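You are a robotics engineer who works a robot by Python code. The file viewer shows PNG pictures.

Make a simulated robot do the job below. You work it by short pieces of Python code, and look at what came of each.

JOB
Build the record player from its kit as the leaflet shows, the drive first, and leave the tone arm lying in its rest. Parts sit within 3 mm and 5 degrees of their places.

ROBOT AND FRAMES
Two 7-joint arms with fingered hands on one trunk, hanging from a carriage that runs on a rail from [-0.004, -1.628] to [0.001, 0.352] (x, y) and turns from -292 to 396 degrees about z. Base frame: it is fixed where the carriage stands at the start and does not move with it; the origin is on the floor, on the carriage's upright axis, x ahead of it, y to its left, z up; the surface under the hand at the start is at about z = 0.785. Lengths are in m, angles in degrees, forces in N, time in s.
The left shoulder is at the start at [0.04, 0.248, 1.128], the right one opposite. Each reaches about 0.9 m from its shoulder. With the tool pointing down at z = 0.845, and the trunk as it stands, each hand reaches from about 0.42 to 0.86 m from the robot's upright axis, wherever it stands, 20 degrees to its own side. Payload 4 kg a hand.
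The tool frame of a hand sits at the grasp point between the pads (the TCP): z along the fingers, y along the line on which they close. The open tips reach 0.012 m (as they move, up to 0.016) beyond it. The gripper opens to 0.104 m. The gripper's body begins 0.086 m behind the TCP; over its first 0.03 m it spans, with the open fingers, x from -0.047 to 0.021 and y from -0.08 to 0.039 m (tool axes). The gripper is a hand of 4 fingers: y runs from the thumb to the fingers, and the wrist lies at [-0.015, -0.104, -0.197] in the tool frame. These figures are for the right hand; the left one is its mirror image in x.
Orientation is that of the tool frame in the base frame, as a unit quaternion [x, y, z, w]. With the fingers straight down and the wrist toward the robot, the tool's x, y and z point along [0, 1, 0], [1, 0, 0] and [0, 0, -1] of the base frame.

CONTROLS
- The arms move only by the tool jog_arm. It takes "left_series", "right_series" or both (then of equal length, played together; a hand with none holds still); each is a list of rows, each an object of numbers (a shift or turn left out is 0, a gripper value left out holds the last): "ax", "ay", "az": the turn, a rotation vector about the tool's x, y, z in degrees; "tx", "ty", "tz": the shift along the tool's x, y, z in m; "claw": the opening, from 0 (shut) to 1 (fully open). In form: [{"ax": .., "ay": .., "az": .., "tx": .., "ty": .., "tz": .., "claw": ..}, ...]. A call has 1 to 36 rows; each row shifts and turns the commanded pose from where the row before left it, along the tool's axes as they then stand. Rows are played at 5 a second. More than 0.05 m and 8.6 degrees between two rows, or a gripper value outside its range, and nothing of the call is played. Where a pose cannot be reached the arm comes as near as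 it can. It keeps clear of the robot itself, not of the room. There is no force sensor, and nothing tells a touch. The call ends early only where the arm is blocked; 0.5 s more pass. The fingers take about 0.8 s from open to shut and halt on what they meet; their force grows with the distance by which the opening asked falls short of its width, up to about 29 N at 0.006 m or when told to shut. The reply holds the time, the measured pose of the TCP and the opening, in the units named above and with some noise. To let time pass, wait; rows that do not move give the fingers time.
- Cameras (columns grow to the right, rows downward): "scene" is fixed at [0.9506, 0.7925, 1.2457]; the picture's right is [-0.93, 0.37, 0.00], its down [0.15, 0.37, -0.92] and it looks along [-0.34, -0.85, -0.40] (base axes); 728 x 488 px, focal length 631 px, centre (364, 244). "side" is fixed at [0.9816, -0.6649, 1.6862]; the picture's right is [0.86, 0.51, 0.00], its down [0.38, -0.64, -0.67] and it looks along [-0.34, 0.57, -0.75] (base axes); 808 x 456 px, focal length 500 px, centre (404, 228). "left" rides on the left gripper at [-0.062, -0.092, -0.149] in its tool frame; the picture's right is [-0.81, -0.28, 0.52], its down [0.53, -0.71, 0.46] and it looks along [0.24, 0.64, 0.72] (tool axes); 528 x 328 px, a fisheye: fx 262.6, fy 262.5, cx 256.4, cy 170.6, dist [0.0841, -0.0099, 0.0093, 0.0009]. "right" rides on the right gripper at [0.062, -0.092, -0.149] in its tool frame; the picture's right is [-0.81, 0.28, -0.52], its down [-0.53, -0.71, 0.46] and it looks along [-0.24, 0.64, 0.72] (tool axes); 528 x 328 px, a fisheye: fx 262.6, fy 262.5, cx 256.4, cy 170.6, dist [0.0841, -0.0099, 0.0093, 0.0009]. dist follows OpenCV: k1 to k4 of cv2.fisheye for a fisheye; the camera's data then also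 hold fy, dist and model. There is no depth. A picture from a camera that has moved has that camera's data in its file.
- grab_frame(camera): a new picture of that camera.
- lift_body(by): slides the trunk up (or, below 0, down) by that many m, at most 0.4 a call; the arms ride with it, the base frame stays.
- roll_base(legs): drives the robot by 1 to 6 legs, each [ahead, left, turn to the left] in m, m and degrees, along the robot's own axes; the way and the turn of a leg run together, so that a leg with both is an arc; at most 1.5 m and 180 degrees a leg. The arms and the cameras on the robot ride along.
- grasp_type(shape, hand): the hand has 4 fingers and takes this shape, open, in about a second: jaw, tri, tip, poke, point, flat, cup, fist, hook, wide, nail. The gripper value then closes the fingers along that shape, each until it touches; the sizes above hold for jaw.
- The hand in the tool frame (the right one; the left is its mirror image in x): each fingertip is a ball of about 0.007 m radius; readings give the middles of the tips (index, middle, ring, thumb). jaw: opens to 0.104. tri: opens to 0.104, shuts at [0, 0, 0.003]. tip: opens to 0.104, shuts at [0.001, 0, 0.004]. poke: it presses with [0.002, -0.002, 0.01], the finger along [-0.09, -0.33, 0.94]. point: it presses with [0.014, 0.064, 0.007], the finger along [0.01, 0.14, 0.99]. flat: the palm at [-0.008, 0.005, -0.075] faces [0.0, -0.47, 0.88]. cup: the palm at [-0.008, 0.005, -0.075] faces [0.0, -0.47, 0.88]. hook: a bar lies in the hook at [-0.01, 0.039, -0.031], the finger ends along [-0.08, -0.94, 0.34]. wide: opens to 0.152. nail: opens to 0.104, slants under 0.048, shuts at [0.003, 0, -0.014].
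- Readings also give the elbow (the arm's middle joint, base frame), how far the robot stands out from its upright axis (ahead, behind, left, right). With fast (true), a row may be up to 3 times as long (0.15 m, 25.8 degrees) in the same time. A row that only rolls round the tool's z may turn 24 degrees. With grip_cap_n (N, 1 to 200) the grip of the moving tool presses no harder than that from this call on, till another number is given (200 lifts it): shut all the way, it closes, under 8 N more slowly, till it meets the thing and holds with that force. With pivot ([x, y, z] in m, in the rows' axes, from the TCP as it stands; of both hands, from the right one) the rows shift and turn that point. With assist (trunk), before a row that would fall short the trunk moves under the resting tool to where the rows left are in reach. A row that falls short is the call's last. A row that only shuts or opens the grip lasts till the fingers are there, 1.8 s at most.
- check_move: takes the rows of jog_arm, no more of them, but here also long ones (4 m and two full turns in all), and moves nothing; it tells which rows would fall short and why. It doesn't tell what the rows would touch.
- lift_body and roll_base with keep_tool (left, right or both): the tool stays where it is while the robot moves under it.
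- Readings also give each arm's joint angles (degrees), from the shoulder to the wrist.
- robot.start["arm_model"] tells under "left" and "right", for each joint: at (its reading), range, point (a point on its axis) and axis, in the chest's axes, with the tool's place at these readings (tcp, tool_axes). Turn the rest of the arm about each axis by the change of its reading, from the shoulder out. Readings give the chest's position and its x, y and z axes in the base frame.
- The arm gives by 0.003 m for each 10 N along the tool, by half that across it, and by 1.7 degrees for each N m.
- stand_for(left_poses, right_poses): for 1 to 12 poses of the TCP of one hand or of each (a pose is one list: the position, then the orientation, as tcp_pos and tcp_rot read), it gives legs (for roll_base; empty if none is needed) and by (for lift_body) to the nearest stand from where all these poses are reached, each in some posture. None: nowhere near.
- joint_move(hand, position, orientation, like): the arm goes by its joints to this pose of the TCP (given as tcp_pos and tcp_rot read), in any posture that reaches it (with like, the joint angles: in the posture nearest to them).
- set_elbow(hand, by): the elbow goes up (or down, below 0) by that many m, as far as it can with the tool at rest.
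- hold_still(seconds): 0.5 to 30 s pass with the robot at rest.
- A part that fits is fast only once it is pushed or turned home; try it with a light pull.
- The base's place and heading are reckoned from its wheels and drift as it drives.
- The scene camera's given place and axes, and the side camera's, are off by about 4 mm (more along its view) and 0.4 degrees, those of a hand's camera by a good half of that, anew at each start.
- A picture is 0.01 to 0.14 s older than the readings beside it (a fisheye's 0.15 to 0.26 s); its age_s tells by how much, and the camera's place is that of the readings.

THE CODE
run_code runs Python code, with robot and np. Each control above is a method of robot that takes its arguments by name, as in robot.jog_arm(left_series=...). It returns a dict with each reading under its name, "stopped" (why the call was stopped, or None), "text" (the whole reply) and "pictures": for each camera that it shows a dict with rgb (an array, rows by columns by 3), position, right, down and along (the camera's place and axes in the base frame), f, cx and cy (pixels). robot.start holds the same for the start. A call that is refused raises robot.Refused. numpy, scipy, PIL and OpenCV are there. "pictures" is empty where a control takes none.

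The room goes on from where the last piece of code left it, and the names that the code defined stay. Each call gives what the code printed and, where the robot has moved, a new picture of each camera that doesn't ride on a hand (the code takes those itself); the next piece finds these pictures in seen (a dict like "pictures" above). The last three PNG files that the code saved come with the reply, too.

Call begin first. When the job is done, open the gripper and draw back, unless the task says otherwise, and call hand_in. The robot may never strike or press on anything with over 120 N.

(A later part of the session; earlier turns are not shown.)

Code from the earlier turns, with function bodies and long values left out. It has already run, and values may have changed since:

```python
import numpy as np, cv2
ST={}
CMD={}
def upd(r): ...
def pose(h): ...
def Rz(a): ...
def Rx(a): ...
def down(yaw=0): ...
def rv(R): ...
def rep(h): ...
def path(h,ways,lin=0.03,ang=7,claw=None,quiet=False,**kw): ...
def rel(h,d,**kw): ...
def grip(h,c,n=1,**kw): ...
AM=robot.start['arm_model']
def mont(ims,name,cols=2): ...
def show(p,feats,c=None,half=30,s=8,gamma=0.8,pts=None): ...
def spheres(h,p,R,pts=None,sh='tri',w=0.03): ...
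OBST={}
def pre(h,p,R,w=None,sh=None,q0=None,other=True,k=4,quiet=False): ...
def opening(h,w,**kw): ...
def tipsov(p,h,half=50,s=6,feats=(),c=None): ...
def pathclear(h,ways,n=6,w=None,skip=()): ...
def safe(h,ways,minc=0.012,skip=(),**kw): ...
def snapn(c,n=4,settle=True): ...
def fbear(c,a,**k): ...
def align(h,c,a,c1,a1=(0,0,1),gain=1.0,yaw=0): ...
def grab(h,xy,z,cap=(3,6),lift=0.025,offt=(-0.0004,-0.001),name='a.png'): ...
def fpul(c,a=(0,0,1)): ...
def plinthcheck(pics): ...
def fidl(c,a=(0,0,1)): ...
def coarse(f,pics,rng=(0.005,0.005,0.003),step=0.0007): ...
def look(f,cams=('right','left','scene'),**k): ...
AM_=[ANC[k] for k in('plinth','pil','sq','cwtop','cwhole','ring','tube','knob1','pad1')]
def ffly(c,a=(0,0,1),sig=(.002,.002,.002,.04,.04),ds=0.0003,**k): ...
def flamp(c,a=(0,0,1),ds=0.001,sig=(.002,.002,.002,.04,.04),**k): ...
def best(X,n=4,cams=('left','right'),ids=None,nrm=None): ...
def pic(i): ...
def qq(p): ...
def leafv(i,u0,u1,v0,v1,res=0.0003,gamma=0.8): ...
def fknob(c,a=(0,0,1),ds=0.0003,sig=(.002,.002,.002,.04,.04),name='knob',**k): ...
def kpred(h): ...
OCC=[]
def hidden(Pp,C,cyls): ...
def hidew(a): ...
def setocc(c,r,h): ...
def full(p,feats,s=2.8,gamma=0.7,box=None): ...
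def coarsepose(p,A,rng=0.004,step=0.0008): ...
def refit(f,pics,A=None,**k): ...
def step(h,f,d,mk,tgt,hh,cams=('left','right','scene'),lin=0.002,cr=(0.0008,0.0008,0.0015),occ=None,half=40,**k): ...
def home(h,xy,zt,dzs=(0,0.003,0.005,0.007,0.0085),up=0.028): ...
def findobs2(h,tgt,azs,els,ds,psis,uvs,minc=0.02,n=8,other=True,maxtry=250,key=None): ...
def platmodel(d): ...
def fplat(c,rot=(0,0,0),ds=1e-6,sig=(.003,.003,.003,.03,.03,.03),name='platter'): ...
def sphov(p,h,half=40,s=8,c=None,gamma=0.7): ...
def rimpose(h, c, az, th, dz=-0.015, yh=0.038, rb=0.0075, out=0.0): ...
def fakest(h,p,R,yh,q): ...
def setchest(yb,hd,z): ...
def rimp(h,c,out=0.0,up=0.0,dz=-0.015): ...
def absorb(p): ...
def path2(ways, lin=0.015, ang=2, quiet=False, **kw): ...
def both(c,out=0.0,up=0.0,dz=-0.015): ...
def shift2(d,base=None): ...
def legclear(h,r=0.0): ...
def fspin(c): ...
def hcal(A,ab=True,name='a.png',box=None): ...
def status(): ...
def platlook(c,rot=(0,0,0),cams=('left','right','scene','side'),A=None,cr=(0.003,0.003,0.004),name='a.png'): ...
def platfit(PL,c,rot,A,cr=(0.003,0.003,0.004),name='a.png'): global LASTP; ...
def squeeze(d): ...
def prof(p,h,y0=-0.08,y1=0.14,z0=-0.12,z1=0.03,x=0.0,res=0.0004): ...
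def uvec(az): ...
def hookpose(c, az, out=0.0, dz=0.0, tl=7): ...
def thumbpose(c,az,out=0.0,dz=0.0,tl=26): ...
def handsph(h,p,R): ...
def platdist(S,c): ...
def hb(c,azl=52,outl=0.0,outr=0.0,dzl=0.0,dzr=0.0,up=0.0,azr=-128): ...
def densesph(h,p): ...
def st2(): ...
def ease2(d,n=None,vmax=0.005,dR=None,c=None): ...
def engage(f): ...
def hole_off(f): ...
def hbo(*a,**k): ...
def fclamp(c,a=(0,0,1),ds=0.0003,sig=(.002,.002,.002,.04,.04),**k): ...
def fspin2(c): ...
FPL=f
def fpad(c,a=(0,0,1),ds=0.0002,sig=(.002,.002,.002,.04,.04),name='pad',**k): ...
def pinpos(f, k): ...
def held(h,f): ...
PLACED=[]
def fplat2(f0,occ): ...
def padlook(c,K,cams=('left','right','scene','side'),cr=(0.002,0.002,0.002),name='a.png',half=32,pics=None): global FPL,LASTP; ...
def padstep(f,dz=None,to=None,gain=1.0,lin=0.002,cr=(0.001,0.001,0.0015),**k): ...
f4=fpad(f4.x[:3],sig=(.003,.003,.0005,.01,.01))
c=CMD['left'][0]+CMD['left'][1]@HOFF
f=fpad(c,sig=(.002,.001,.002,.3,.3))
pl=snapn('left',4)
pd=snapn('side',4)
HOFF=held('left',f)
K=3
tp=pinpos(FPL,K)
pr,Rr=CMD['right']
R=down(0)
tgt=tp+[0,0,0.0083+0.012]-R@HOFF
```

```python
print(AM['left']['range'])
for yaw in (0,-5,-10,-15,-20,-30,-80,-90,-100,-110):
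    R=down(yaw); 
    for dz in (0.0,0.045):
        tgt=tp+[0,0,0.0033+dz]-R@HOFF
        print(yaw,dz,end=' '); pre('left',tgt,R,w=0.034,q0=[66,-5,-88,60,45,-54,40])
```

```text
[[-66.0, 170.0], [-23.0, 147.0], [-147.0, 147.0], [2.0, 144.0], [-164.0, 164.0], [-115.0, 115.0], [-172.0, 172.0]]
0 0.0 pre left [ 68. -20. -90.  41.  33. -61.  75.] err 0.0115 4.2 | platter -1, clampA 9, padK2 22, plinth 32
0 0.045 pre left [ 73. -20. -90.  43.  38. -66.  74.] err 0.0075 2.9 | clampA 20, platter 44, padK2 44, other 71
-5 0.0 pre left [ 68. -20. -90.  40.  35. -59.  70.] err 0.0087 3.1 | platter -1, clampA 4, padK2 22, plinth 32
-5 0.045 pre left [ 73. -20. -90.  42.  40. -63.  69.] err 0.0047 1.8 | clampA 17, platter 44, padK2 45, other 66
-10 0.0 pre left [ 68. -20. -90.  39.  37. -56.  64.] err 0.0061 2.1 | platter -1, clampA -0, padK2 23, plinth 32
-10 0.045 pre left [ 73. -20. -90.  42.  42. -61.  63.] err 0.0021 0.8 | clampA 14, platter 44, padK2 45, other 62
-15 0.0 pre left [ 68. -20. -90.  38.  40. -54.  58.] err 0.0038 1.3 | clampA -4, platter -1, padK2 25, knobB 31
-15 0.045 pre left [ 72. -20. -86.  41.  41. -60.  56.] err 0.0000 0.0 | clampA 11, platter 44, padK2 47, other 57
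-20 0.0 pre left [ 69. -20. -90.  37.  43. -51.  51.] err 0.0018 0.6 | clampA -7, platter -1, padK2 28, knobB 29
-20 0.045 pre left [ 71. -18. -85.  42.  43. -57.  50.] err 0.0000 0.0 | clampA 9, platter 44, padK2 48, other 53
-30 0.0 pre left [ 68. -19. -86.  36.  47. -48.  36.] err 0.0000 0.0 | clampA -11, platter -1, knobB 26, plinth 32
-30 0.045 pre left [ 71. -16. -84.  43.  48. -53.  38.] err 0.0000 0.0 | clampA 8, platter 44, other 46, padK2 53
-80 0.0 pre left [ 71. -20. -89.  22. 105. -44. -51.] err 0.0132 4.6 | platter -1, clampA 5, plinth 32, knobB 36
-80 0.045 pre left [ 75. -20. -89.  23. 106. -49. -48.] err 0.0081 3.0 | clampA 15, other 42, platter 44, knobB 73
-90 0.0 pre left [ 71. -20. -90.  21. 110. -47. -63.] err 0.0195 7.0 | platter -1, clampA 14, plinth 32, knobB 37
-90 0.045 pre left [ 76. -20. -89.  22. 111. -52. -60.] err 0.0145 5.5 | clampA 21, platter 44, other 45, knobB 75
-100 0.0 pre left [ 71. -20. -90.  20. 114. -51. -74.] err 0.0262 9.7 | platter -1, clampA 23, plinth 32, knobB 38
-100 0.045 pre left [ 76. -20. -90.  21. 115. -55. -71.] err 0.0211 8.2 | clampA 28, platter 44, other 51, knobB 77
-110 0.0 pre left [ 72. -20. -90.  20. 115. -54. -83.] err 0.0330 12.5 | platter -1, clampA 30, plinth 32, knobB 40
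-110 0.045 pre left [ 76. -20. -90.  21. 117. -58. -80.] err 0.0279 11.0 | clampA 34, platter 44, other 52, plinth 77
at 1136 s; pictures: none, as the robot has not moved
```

```python
safe('left',[([0.675,0.32,0.93],None),([0.65,0.15,0.93],None)],minc=0.005,lin=0.015,ang=3)
def ride(legs):
    c0=np.array(ST['chest position']); A0=np.array(ST['chest axes']).T
    r=upd(robot.roll_base(legs=legs)); print(r['stopped']); upd(robot.hold_still(seconds=0.5))
    c1=np.array(ST['chest position']); A1=np.array(ST['chest axes']).T; dR=A1@A0.T; dR=Rz(rv(dR)[2])
    print('chest',c1,np.round(rv(A1),2))
    for h in CMD:
        p,R=CMD[h]; CMD[h]=(np.r_[(c1+dR@(p-c0))[:2],p[2]],dR@R); rep(h)
ride([[0,-0.08,0]])
for yaw in (0,5,10):
    R=down(yaw); tgt=tp+[0,0,0.0033]-R@HOFF
    pre('left',tgt,R,w=0.034,q0=[66,-5,-88,60,45,-54,40])
```

```text
path left ikerr 0.0000 [ 69.  36. -79.  88.  42. -65.  58.] rail 39, mat 54, pad2 55, pillarpin 56
left p [0.6503 0.1509 0.9286] err mm [ 0.3  0.9 -1.4] rot [-0.2  0.3 -0.3] w 0.0185 elb [0.3007, 0.4193, 1.1523] J [69.3, 36.8, -79.8, 88.4, 43.3, -64.8, 57.8] chz 1.2481
None
chest [-0.0005 -0.0809  1.2471] [0.   0.   0.16]
left p [0.6512 0.0692 0.9299] err mm [ 0.7 -0.1 -0.1] rot [0.  0.2 0.1] w 0.0185 elb [0.3015, 0.3341, 1.1566] J [69.3, 36.6, -79.9, 88.4, 42.7, -65.1, 58.4] chz 1.2471
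right p [ 0.7117 -0.4057  0.9079] err mm [1.7 0.9 0.3] rot [-0.1  0.   0.1] w 0.096 elb [0.2024, -0.5139, 1.0274] J [30.0, 36.2, -21.8, 59.5, 132.3, -40.9, -110.7] chz 1.2471
pre left [ 67.  -8. -87.  56.  32. -69.  74.] err 0.0000 0.0 | platter -1, clampA 9, padK2 22, plinth 32
pre left [ 67. -10. -87.  54.  31. -71.  78.] err 0.0000 0.0 | platter -1, clampA 13, padK2 22, plinth 32
pre left [ 67. -12. -88.  51.  31. -74.  82.] err 0.0000 0.0 | platter -1, clampA 14, padK2 23, plinth 32
at 1143 s; pictures: scene, side
```

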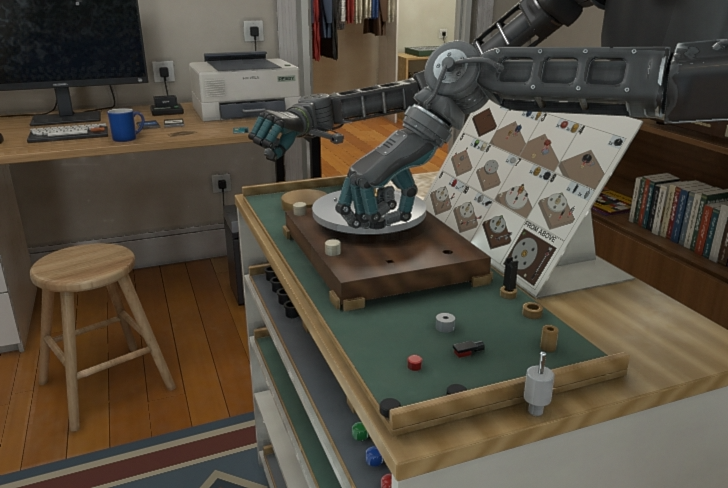

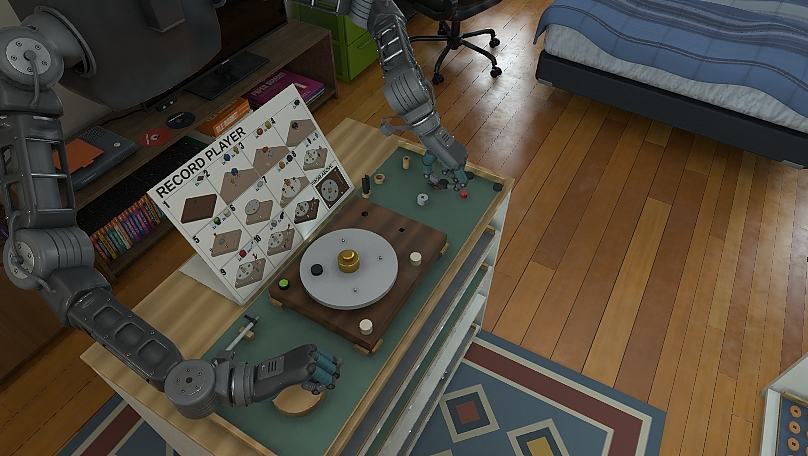

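```python
safe('right',[(CMD['right'][0]+[0,0.08,0],None)],minc=0.012,lin=0.02)
R=down(3); tgt=tp+[0,0,0.0083+0.012]-R@HOFF
safe('left',[([0.63,-0.10,0.935],R),([tgt[0],tgt[1],0.935],R),(tgt,R,0.006)],minc=0.005,lin=0.015,ang=3)
f=padlook(CMD['left'][0]+R@HOFF,K,half=32,cr=(0.003,0.003,0.003))
```

```text
path right ikerr 0.0000 [  28.   34.  -26.   68.  129.  -30. -107.] knobB 69, plinth 78, leaf 79, stand 80
right p [ 0.7108 -0.3269  0.9086] err mm [ 0.8 -0.3  1. ] rot [-0.1  0.   0.1] w 0.096 elb [0.1967, -0.5018, 1.0158] J [28.3, 33.6, -26.7, 68.4, 129.0, -30.3, -106.7] chz 1.2475
path left ikerr 0.0000 [ 68.  -8. -86.  57.  32. -72.  76.] platter 16, clampA 16, padK2 33, leaf 49
left p [ 0.6105 -0.2232  0.8823] err mm [ 1.  -0.9 -0.5] rot [-0.   0.2  0.2] w 0.019 elb [0.336, 0.091, 1.1364] J [70.2, -8.1, -89.7, 56.9, 35.5, -71.2, 77.9] chz 1.2465
platter [ 563.86 -178.22  871.67] [-0.23  0.56  0.23] pad [ 609.54 -225.67  898.29] [ 0.008 -0.018  1.   ] n [35, 33]
  bottom-pin [-1.41 -0.71 13.6 ] top-pin [-1.34 -0.86] [('left', [-0.5, -0.1, 0.0]), ('right', [0.7, -0.2, 1.5])]
at 1151 s; pictures: scene, side, a.png
```

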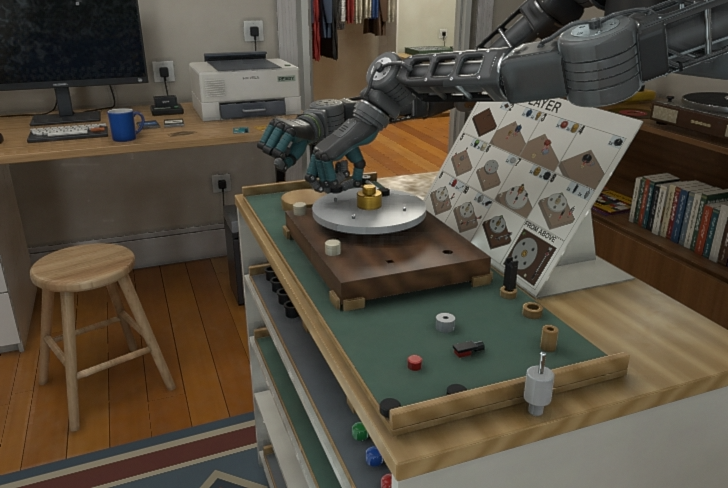

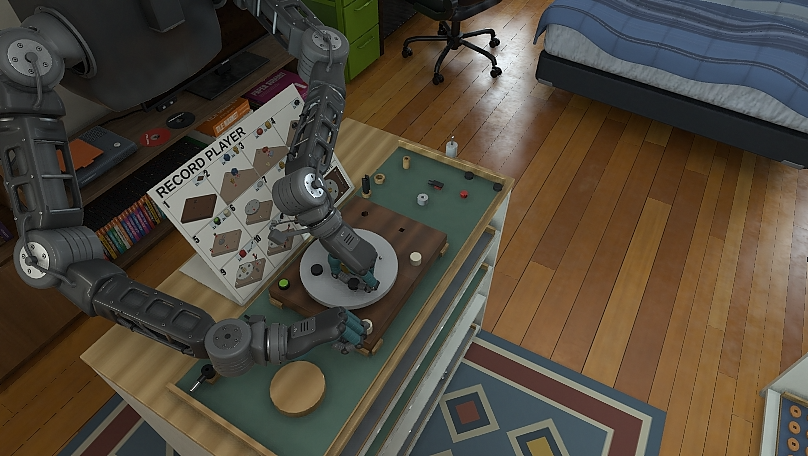

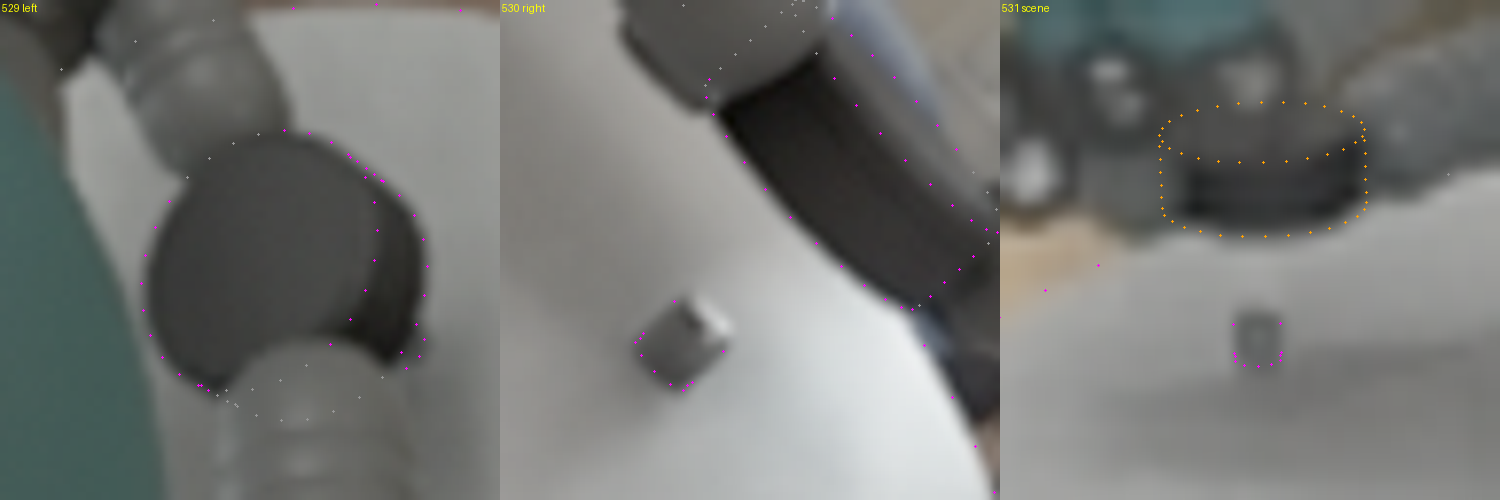

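```python
f=padstep(f,to=0.005,half=30)
```

```text
platter [ 563.87 -178.16  871.61] [-0.2   0.55  0.07] pad [ 610.55 -224.08  889.71] [ 0.027 -0.018  0.999] n [35, 32]
  bottom-pin [-0.44  0.95  5.09] top-pin [-0.22  0.8 ] [('left', [-0.9, 0.6, 0.3]), ('right', [0.8, -0.1, 1.4])]
at 1154 s; pictures: scene, side, a.png
```

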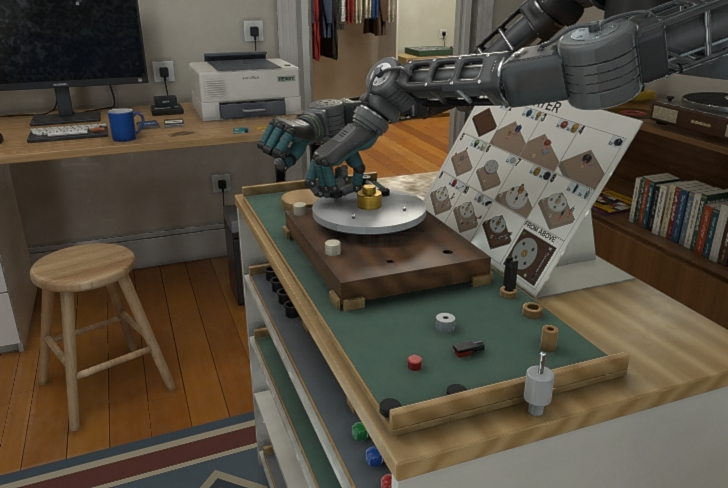

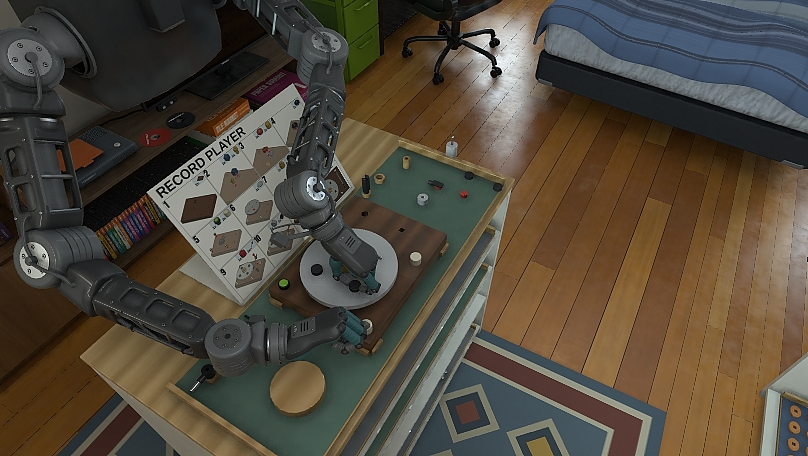

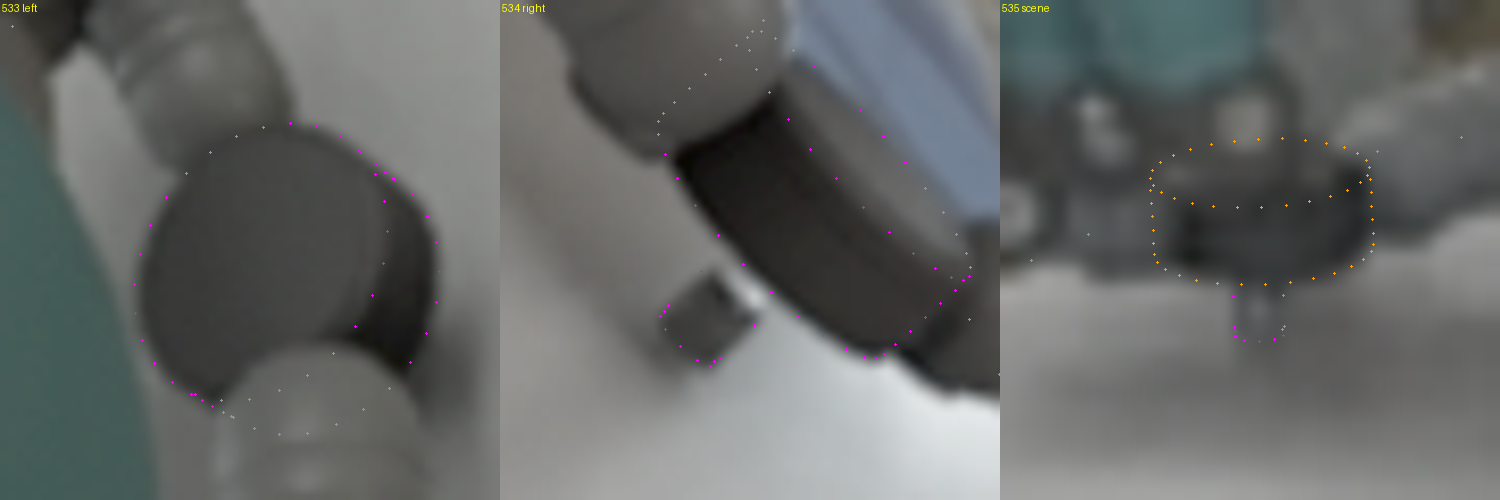

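```python
f=padstep(f,to=0.002,gain=0.7,half=30)
```

```text
platter [ 563.85 -178.2   871.64] [-0.25  0.55 -0.13] pad [ 611.57 -224.4   886.86] [ 0.021 -0.017  1.   ] n [36, 33]
  bottom-pin [0.81 0.81 2.17] top-pin [0.98 0.68] [('left', [0.0, 1.0, 0.3]), ('right', [0.9, -0.3, 1.3])]
at 1155 s; pictures: scene, side, a.png
```

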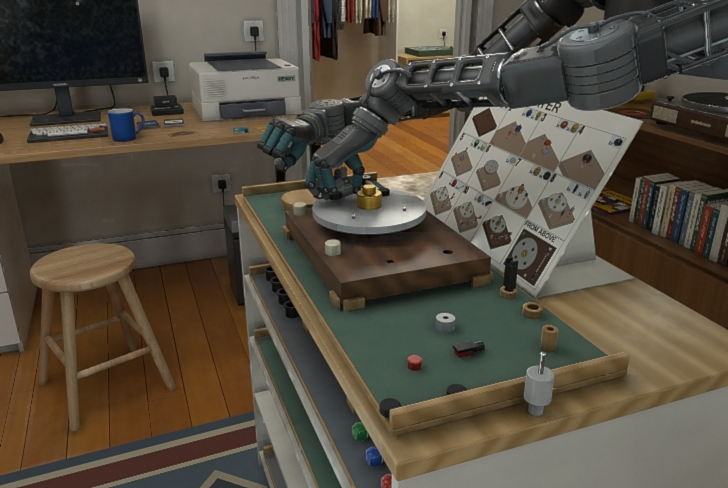

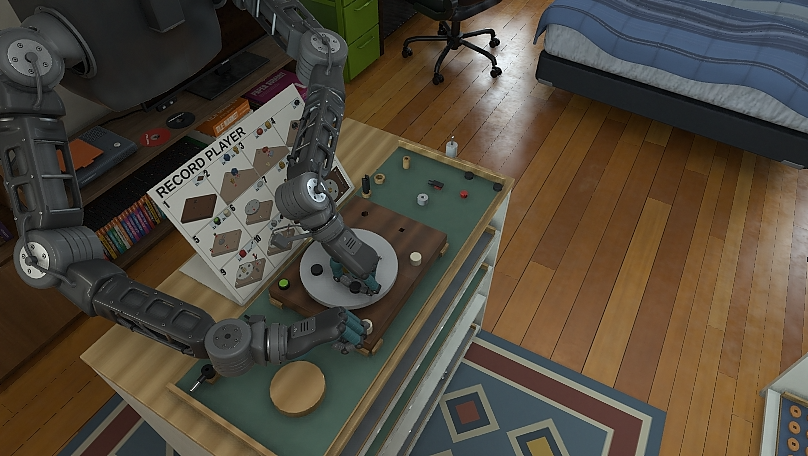

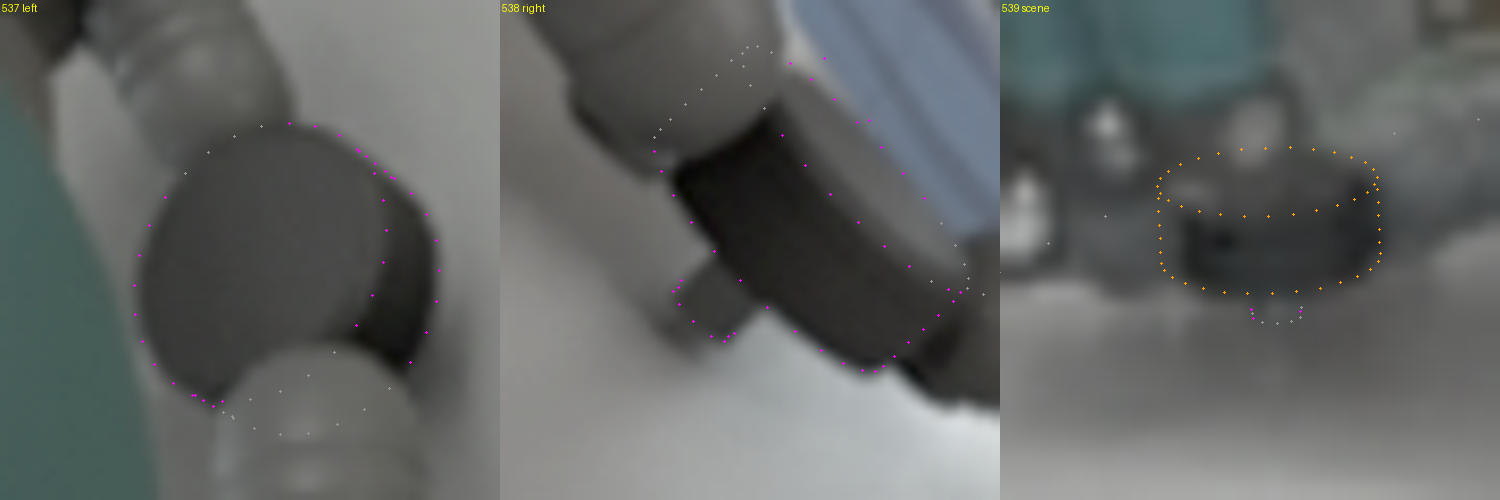

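```python
f.off[:2]=(0.00035,0.00035)
f=padstep(f,dz=-0.005,lin=0.001,half=30)
print(ST['left_fingertips'],ST['left_width'],held('left',f)*1000,(pose('left')[0]-CMD['left'][0])*1000)
```

```text
platter [ 563.46 -178.17  871.7 ] [-0.19  0.16  0.16] pad [ 610.76 -224.64  882.26] [ 0.022 -0.022  1.   ] n [37, 32]
  bottom-pin [ 0.18  0.37 -2.76] top-pin [0.35 0.18] [('left', [-0.7, 1.0, 0.8]), ('right', [0.9, -0.2, 1.2])]
[[-0.0025, 0.0163, -0.0139], [0.0095, -0.0036, -0.0568], [0.0252, -0.0053, -0.0645], [-0.0024, -0.0185, -0.0154]] 0.019 [ -2.1471  -0.1393 -16.1518] [0.2132 0.5837 0.4948]
at 1158 s; pictures: scene, side, a.png
```

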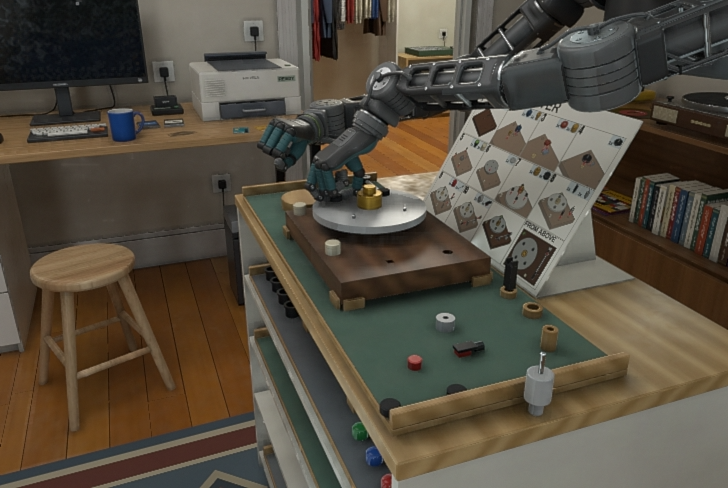

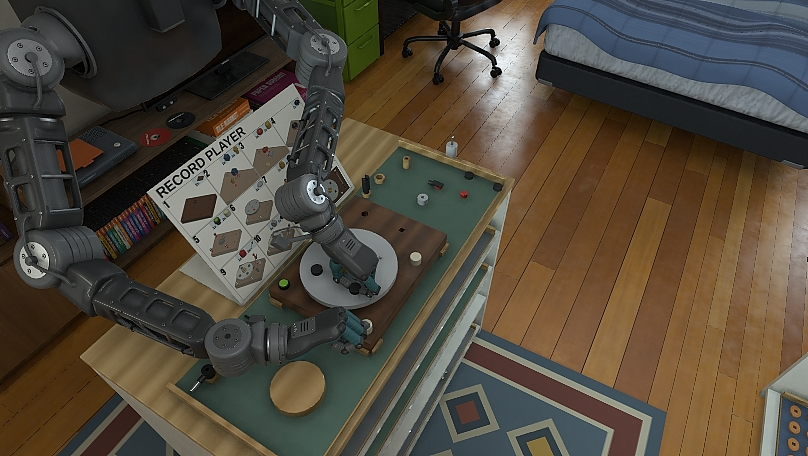

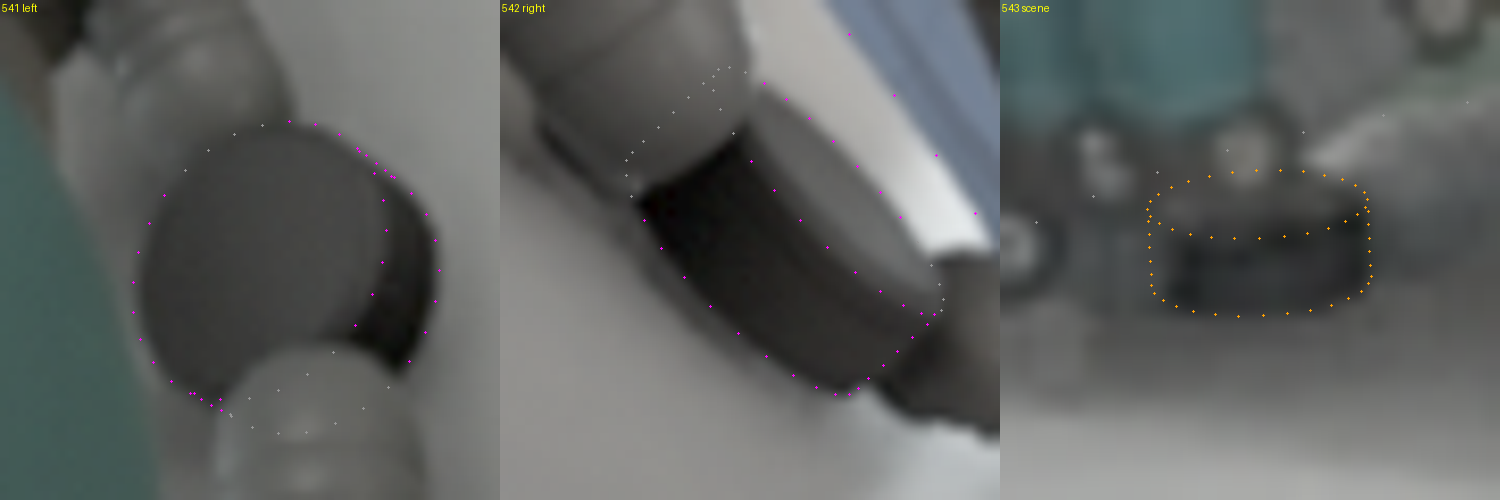

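```python
def padrelease(f,dz=-0.0012):
    rel('left',[0,0,dz],lin=0.001,quiet=True)
    opening('left',0.024); opening('left',0.033)
    rel('left',[0,0,0.02],lin=0.004)
    g=padlook(np.r_[f.x[:2],0.8815],K,half=30); return g
f=padrelease(f)
```

```text
left width 0.0242 tips [[-0.0031, 0.0202, -0.0142], [0.0091, -0.0044, -0.0482], [0.0246, -0.0063, -0.0561], [-0.0035, -0.0203, -0.0147]] None
left width 0.0327 tips [[-0.0019, 0.0241, -0.0137], [0.0092, -0.0043, -0.0467], [0.0246, -0.0063, -0.0561], [-0.0028, -0.025, -0.0159]] None
left p [ 0.6095 -0.2221  0.8848] err mm [-1.3  0.4 -0.1] rot [-0.   0.2  0.2] w 0.0327 elb [0.3387, 0.0891, 1.1381] J [70.0, -8.0, -88.8, 57.0, 35.0, -71.7, 77.4] chz 1.2465
platter [ 563.86 -178.29  871.69] [-0.17  0.57 -0.12] pad [ 611.06 -225.03  880.41] [ 0.    -0.031  1.   ] n [39, 50]
  bottom-pin [ 0.45  0.4  -4.25] top-pin [0.45 0.14] [('left', [-0.9, 0.7, 0.2]), ('right', [0.9, -0.3, 1.4])]
at 1163 s; pictures: scene, side, a.png
```

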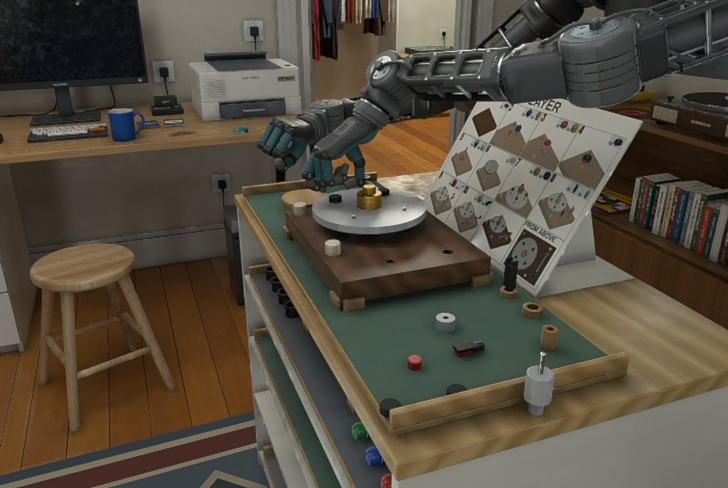

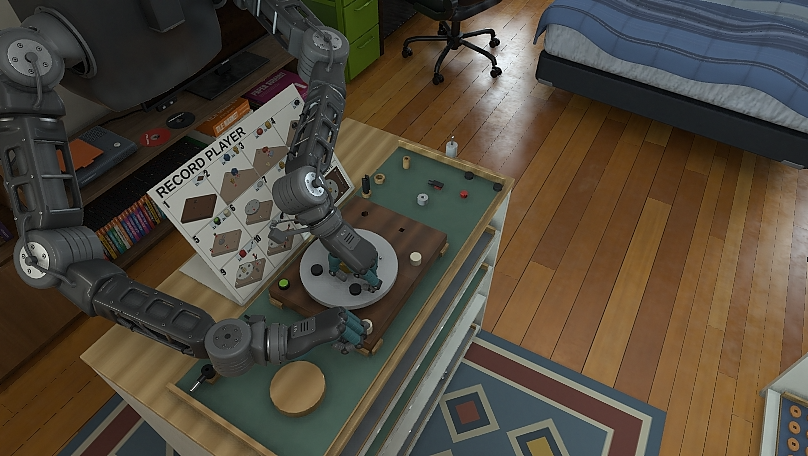

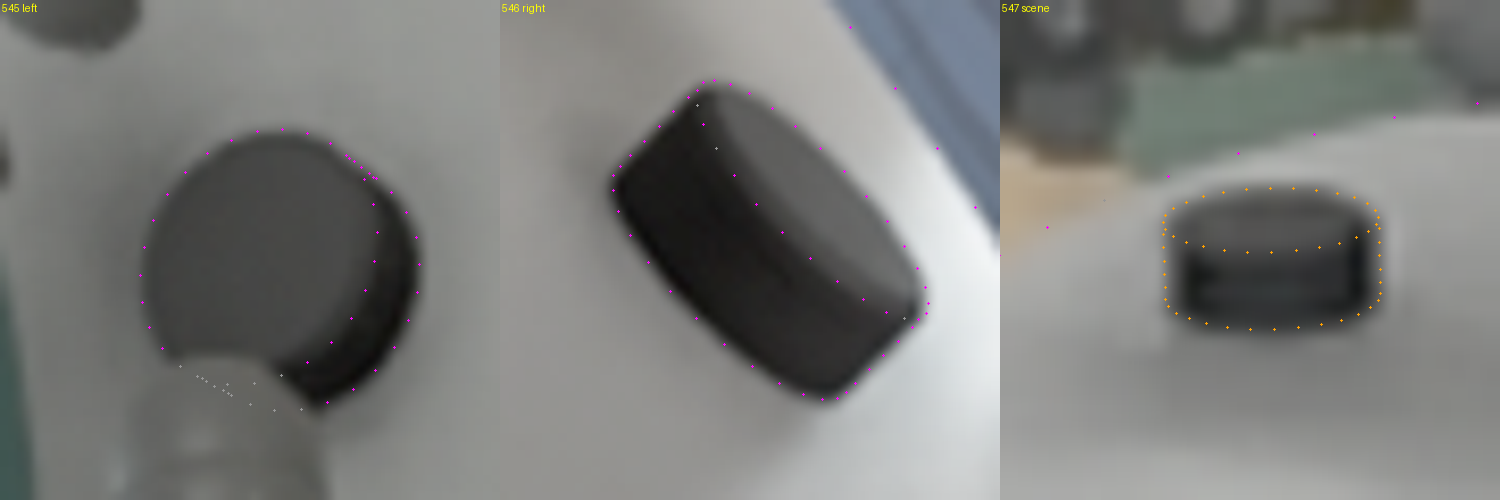

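```python
PLACED.append(f.x[:2].copy()); OBST['padK3']=(f.x[0],f.x[1],0.012,0.87,0.882)
p=CMD['left'][0]
safe('left',[([p[0],p[1],0.935],None),([0.63,0.10,0.935],None)],minc=0.0,skip=('padK3','platter','clampA'),lin=0.03,ang=5)
o2,o3=OBST.pop('pad2'),OBST.pop('pad3')
tipc=np.array([-0.0016,-0.001,-0.0145])
for roll in (0,8,12,16):
  for yaw in (0,8):
    R=Rx(roll)@down(0); R=Rz(yaw)@R
    for nm,xy in (('p2',(0.631,0.2679)),('p3',(0.7141,0.2652))):
        print(roll,yaw,nm,end=' '); pre('left',np.r_[xy,0.7955+0.007]-R@tipc,R,w=0.034)
for k,yaws in ((1,(0,10,20)),(0,(0,-20,-40))):
  for yaw in yaws:
    R=Rz(yaw)@Rx(12)@down(0); print(k,yaw,end=' '); pre('left',pinpos(FPL,k)+[0,0,0.003]-R@tipc,R,w=0.034,other=False)
OBST['pad2']=o2; OBST['pad3']=o3
```

```text
path left ikerr 0.0000 [ 72.  43. -84.  95.  44. -66.  63.] padK2 33, leaf 59, knobB 60, plinth 60
left p [0.6288 0.1013 0.9359] err mm [-1.2  1.3  0.9] rot [-0.   0.2  0.1] w 0.0327 elb [0.2845, 0.3654, 1.1715] J [71.8, 43.0, -83.8, 95.1, 43.7, -65.5, 63.6] chz 1.2485
0 0 p2 pre left [ 61.  52. -89.  77.  47. -35.  48.] err 0.0000 0.0 | mat -2, rail -2, table 8, pillar 21
0 0 p3 pre left [ 61.  36. -81.  50.  62. -34.  25.] err 0.0000 0.0 | mat -2, rail 0, table 8, cap 50
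0 8 p2 pre left [ 60.  51. -88.  79.  40. -41.  60.] err 0.0000 0.0 | mat -2, rail -2, table 8, pillar 28
0 8 p3 pre left [ 62.  36. -84.  52.  53. -37.  41.] err 0.0000 0.0 | mat -2, rail 0, table 8, cap 44
8 0 p2 pre left [ 62.  50. -91.  79.  38. -42.  52.] err 0.0000 0.0 | mat -3, rail 2, table 7, pillar 25
8 0 p3 pre left [ 64.  35. -87.  52.  51. -37.  35.] err 0.0000 0.0 | mat -3, rail 4, table 7, cap 49
8 8 p2 pre left [ 62.  49. -90.  79.  35. -48.  61.] err 0.0000 0.0 | mat -3, rail 2, table 7, pillar 32
8 8 p3 pre left [ 64.  34. -87.  52.  45. -42.  46.] err 0.0000 0.0 | mat -3, rail 4, table 7, cap 43
12 0 p2 pre left [ 63.  49. -92.  79.  34. -45.  54.] err 0.0000 0.0 | mat -3, rail 3, table 7, pillar 27
12 0 p3 pre left [ 65.  34. -89.  53.  46. -39.  38.] err 0.0000 0.0 | mat -3, rail 5, table 7, cap 47
12 8 p2 pre left [ 62.  48. -91.  79.  32. -51.  61.] err 0.0000 0.0 | mat -3, rail 3, table 7, pillar 35
12 8 p3 pre left [ 65.  32. -89.  52.  42. -44.  48.] err 0.0000 0.0 | mat -3, rail 5, table 7, cap 41
16 0 p2 pre left [ 63.  48. -93.  80.  31. -49.  55.] err 0.0000 0.0 | mat -3, rail 5, table 7, pillar 30
16 0 p3 pre left [ 65.  33. -91.  53.  42. -42.  41.] err 0.0000 0.0 | mat -3, rail 7, table 7, cap 45
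16 8 p2 pre left [ 63.  46. -92.  78.  30. -55.  62.] err 0.0000 0.0 | mat -3, rail 4, table 7, head 34
16 8 p3 pre left [ 65.  31. -90.  51.  39. -47.  49.] err 0.0000 0.0 | mat -3, rail 7, table 7, cap 39
1 0 pre left [ 68.   9. -94.  89.  30. -89.  82.] err 0.0000 0.0 | platter -1, clampA 10, motor 27, plinth 32
1 10 pre left [ 67.   5. -94.  85.  31. -94.  88.] err 0.0000 0.0 | platter -2, clampA 17, motor 22, plinth 32
1 20 pre left [  67.    2.  -93.   80.   32. -100.   95.] err 0.0000 0.0 | platter -2, motor 19, clampA 25, plinth 32
0 0 pre left [ 70.   2. -93.  67.  33. -77.  71.] err 0.0000 0.0 | platter -3, clampA 5, plinth 31, knobA 42
0 -20 pre left [ 71.   9. -93.  74.  35. -64.  56.] err 0.0000 0.0 | platter -3, clampA 22, plinth 31, knobA 47
0 -40 pre left [ 71.  14. -94.  76.  43. -51.  35.] err 0.0000 0.0 | platter -3, clampA 30, plinth 31, padK3 49
at 1166 s; pictures: scene, side
```

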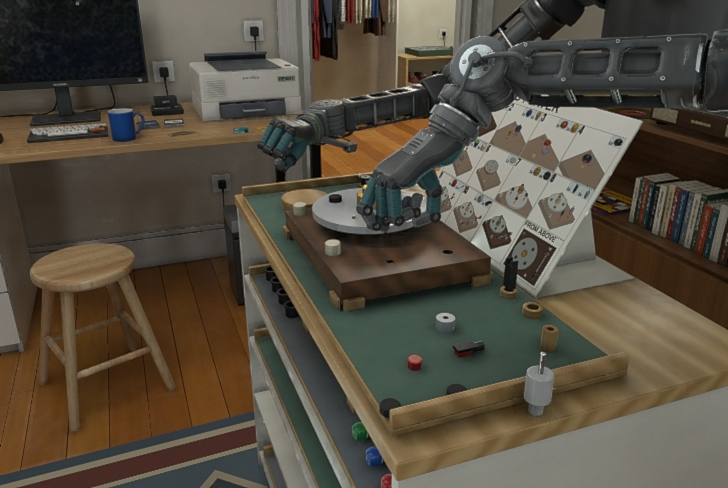

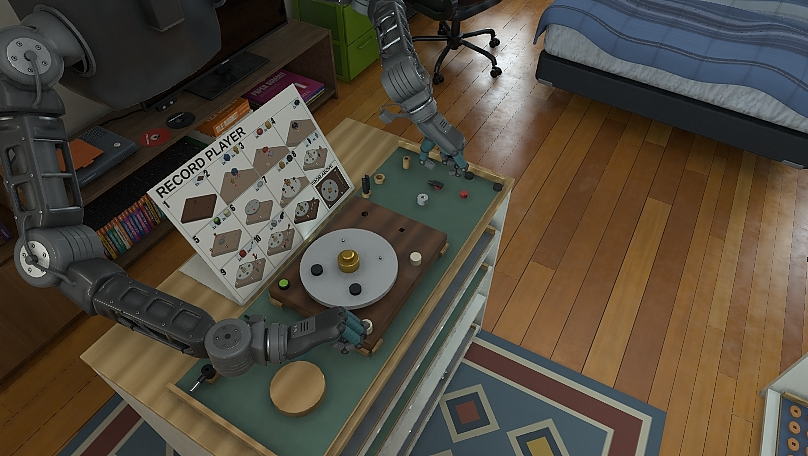

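```python
R=Rz(5)@Rx(14)@down(0)
def tcpfor(xyz,R): return np.asarray(xyz)-R@tipc
safe('left',[(tcpfor([0.631,0.2679,0.92],R),R),(tcpfor([0.631,0.2679,0.835],R),R,0.012)],minc=0.01,lin=0.03,ang=5)
OCC[:]=[]
f2=fpad([0.631,0.2679,0.8038],sig=(.003,.003,.0005,.01,.01))
look(f2,cams=('left','side'),A=AM_,cr=(0.003,0.003,0.0005),half=40,name='b.png')
```

```text
path left ikerr 0.0000 [ 65.  50. -90.  83.  34. -54.  57.] rail 20, pad2 24, mat 30, pillar 35
left p [0.6318 0.273  0.8208] err mm [ 0.2 -0.  -0.5] rot [-0.3  0.   0.1] w 0.0327 elb [0.2488, 0.3958, 1.1478] J [63.7, 50.0, -88.8, 82.9, 33.5, -54.0, 56.4] chz 1.2507
coarse [ 0.7  1.4 -0. ]
pad [631.82 268.9  803.69] axis [ 0.0032 -0.0039  1.    ] dims [12.05  8.4 ] n [44, 47]
dpose [('left', [-0.2, 0.3, 0.8, -1.1, 0.1, -0.8])]
at 1170 s; pictures: scene, side, b.png
```

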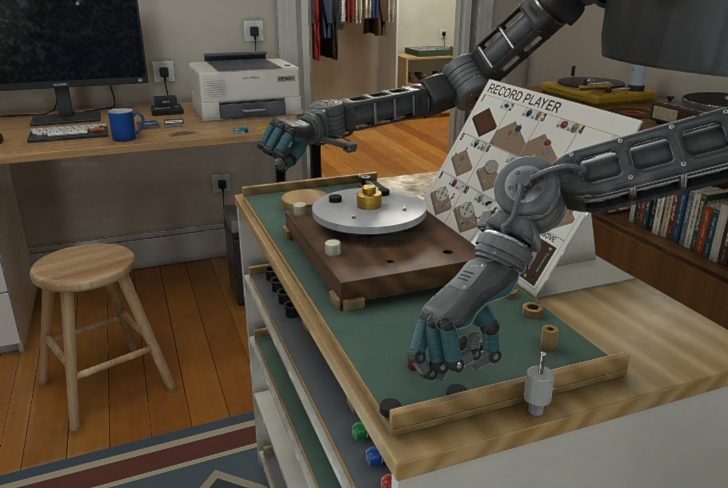

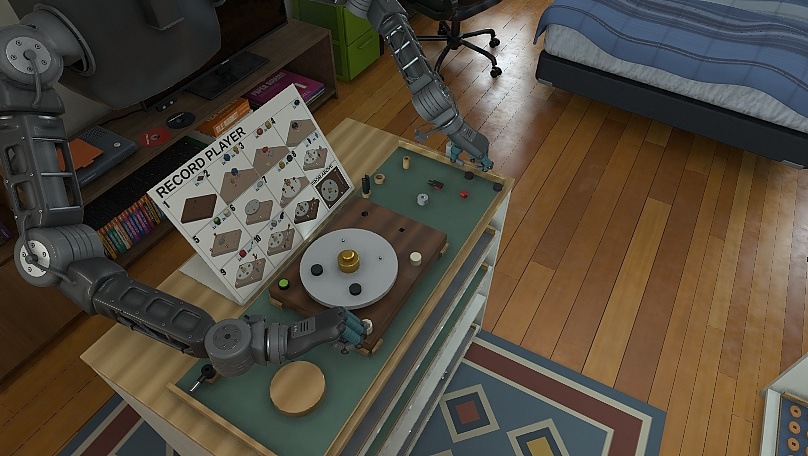

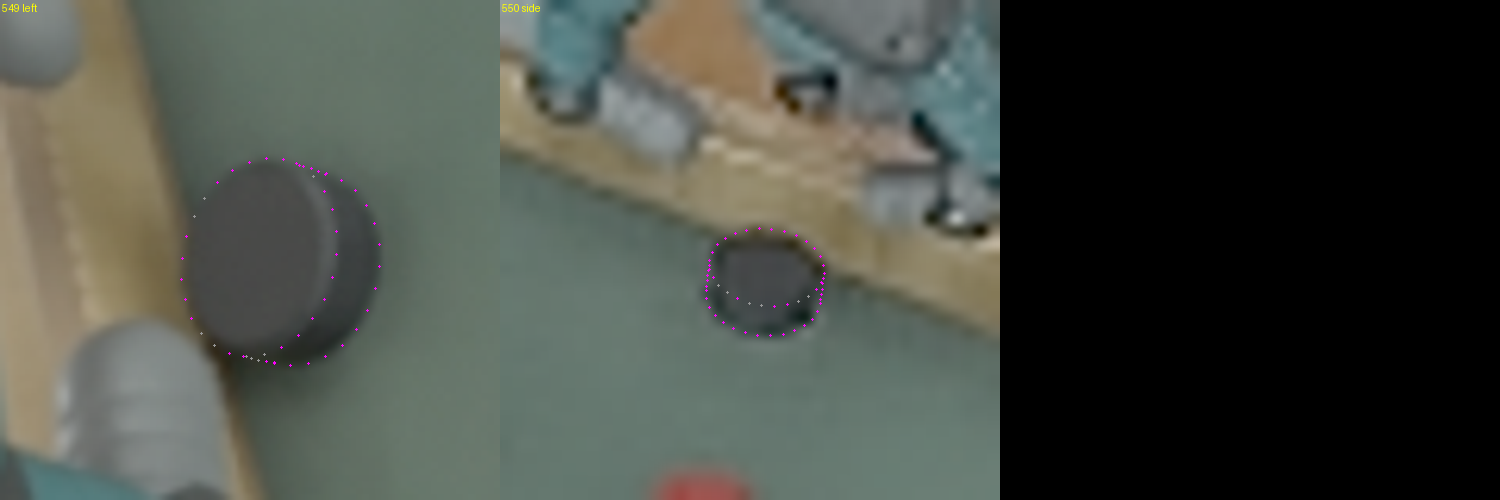

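```python
absorb(LASTP[0]); del OBST['pad2']
tipc=np.array([-0.0022,-0.0005,-0.0145])
def grab2(h,xy,ztip,cap=(5,),lift=0.03,tc=None,name='a.png',cam2='side'):
    R=CMD[h][1]; tp=np.r_[np.asarray(xy)[:2],ztip]-R@(tipc if tc is None else np.asarray(tc))
    path(h,[(np.r_[tp[:2],CMD[h][0][2]],None),(tp+[0,0,0.006],None,0.006),(tp,None,0.002)])
    p0=snapn(h,2)
    for c in cap: grip(h,0,n=3,grip_cap_n=c)
    p1=snapn(h,2)
    path(h,[(tp+[0,0,0.006],None,0.003),(tp+[0,0,lift],None,0.008)])
    p2=snapn(h,2); ps=snapn(cam2,2)
    mont([show(p,[],c=p['cmd'][h][0],half=40,s=4.5) for p in(p0,p1,p2)]+[tipsov(ps,h,30,6)],name,4); print(ST[h+'_width'],ST[h+'_fingertips'])
grab2('left',(0.6315,0.2686),0.7955+0.0062)
```

```text
left p [0.6335 0.2751 0.7906] err mm [2.  0.9 2.4] rot [-0.  -0.2  0.1] w 0.0337 elb [0.2536, 0.3876, 1.1366] J [63.0, 47.9, -91.6, 79.0, 32.1, -50.8, 58.6] chz 1.2468
left width 0.0194 tips [[-0.0032, 0.0161, -0.0138], [0.0088, -0.0028, -0.0542], [0.0249, -0.0071, -0.0631], [-0.0012, -0.0175, -0.0151]] None
left p [0.6299 0.2749 0.8166] err mm [-1.6  0.7 -1.6] rot [0.2 0.2 0.1] w 0.0188 elb [0.2459, 0.401, 1.1465] J [64.8, 50.1, -90.3, 82.9, 34.1, -53.8, 56.6] chz 1.2467
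0.0188 [[-0.0031, 0.0158, -0.0123], [0.0088, -0.0029, -0.0546], [0.025, -0.0045, -0.0609], [-0.0031, -0.0177, -0.0148]]
at 1177 s; pictures: scene, side, a.png
```

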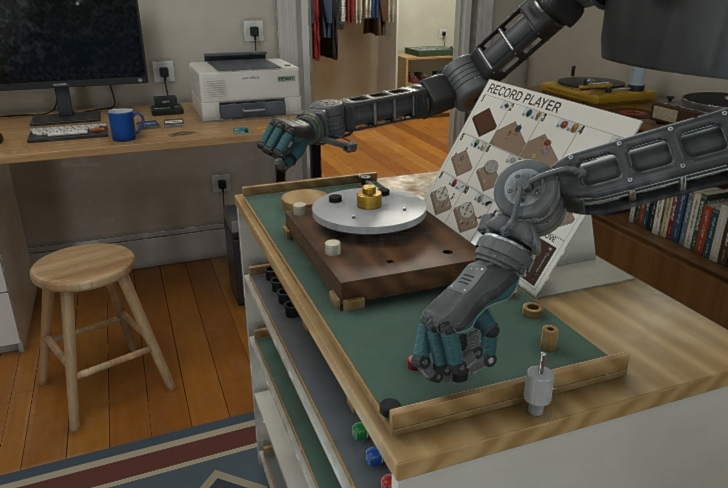

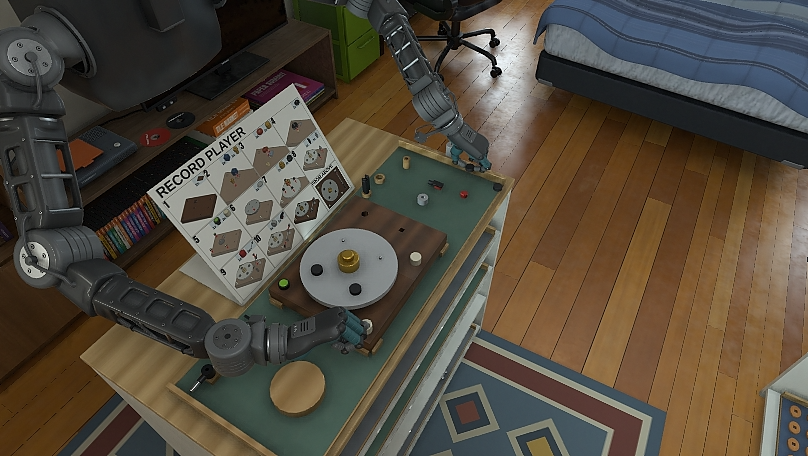

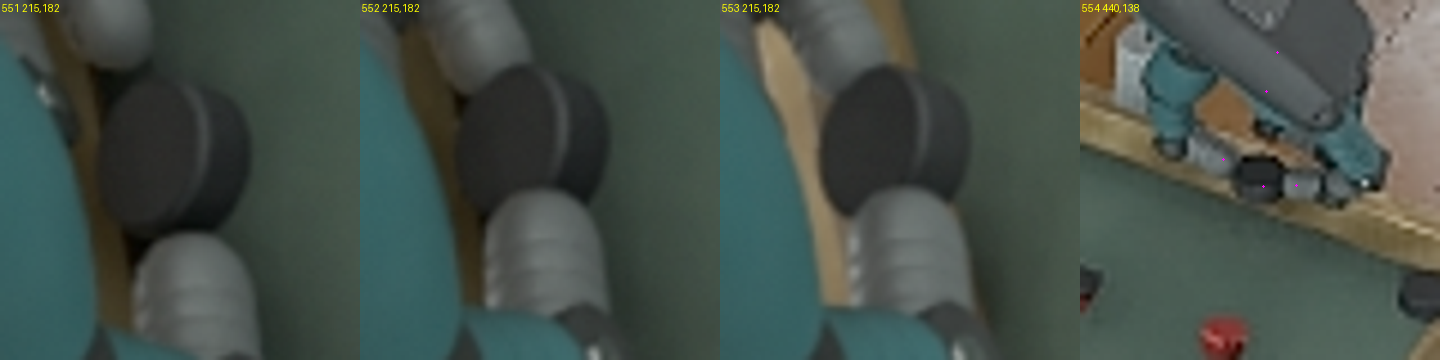

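```python
rel('left',[0,-0.01,0.02],lin=0.006,quiet=True)
c=CMD['left'][0]+CMD['left'][1]@np.array([-0.0025,0.0006,-0.0145])
f=fpad(c,sig=(.002,.001,.002,.3,.3))
refit(f,[snapn('left',4),snapn('side',4)],A=[],cr=(0.002,0.002,0.002),half=28)
HOFF=held('left',f); print(HOFF,ST['left_width'])
K=1; tp=pinpos(FPL,K); R=Rz(8)@Rx(14)@down(0); tgt=tp+[0,0,0.0083+0.012]-R@HOFF
s,c_=pre('left',tgt,R,other=False); O=np.r_[spheres('left',tgt,R,s[3],'nail',0.034),spheres('left',tgt-[0,0,0.018],R,s[3],'nail',0.034)]
OB=findobs2('right',tp+[0,0,0.004],[-125,-110,-95,-80,-65],[12,18,24],[0.18,0.22,0.26],[-30,0,30],[(330,170),(380,200),(300,110),(400,140)],minc=0.018,n=8,other=O,maxtry=120)
```

```text
coarse [ 0.  -0.7 -0.7]
pad [632.28 257.45 851.38] axis [0.014  0.0003 0.9999] dims [11.77  8.49] n [30, 29]
dpose [('left', [0.0, 0.0, 0.0, 0.0, 0.0, 0.0])]
[-0.0035  0.0002 -0.0145] 0.0188
pre left [ 67.   6. -91.  86.  30. -97.  84.] err 0.0000 0.0 | platter 16, clampA 20, motor 39, plinth 50
0
at 1179 s; pictures: scene, side, a.png
```

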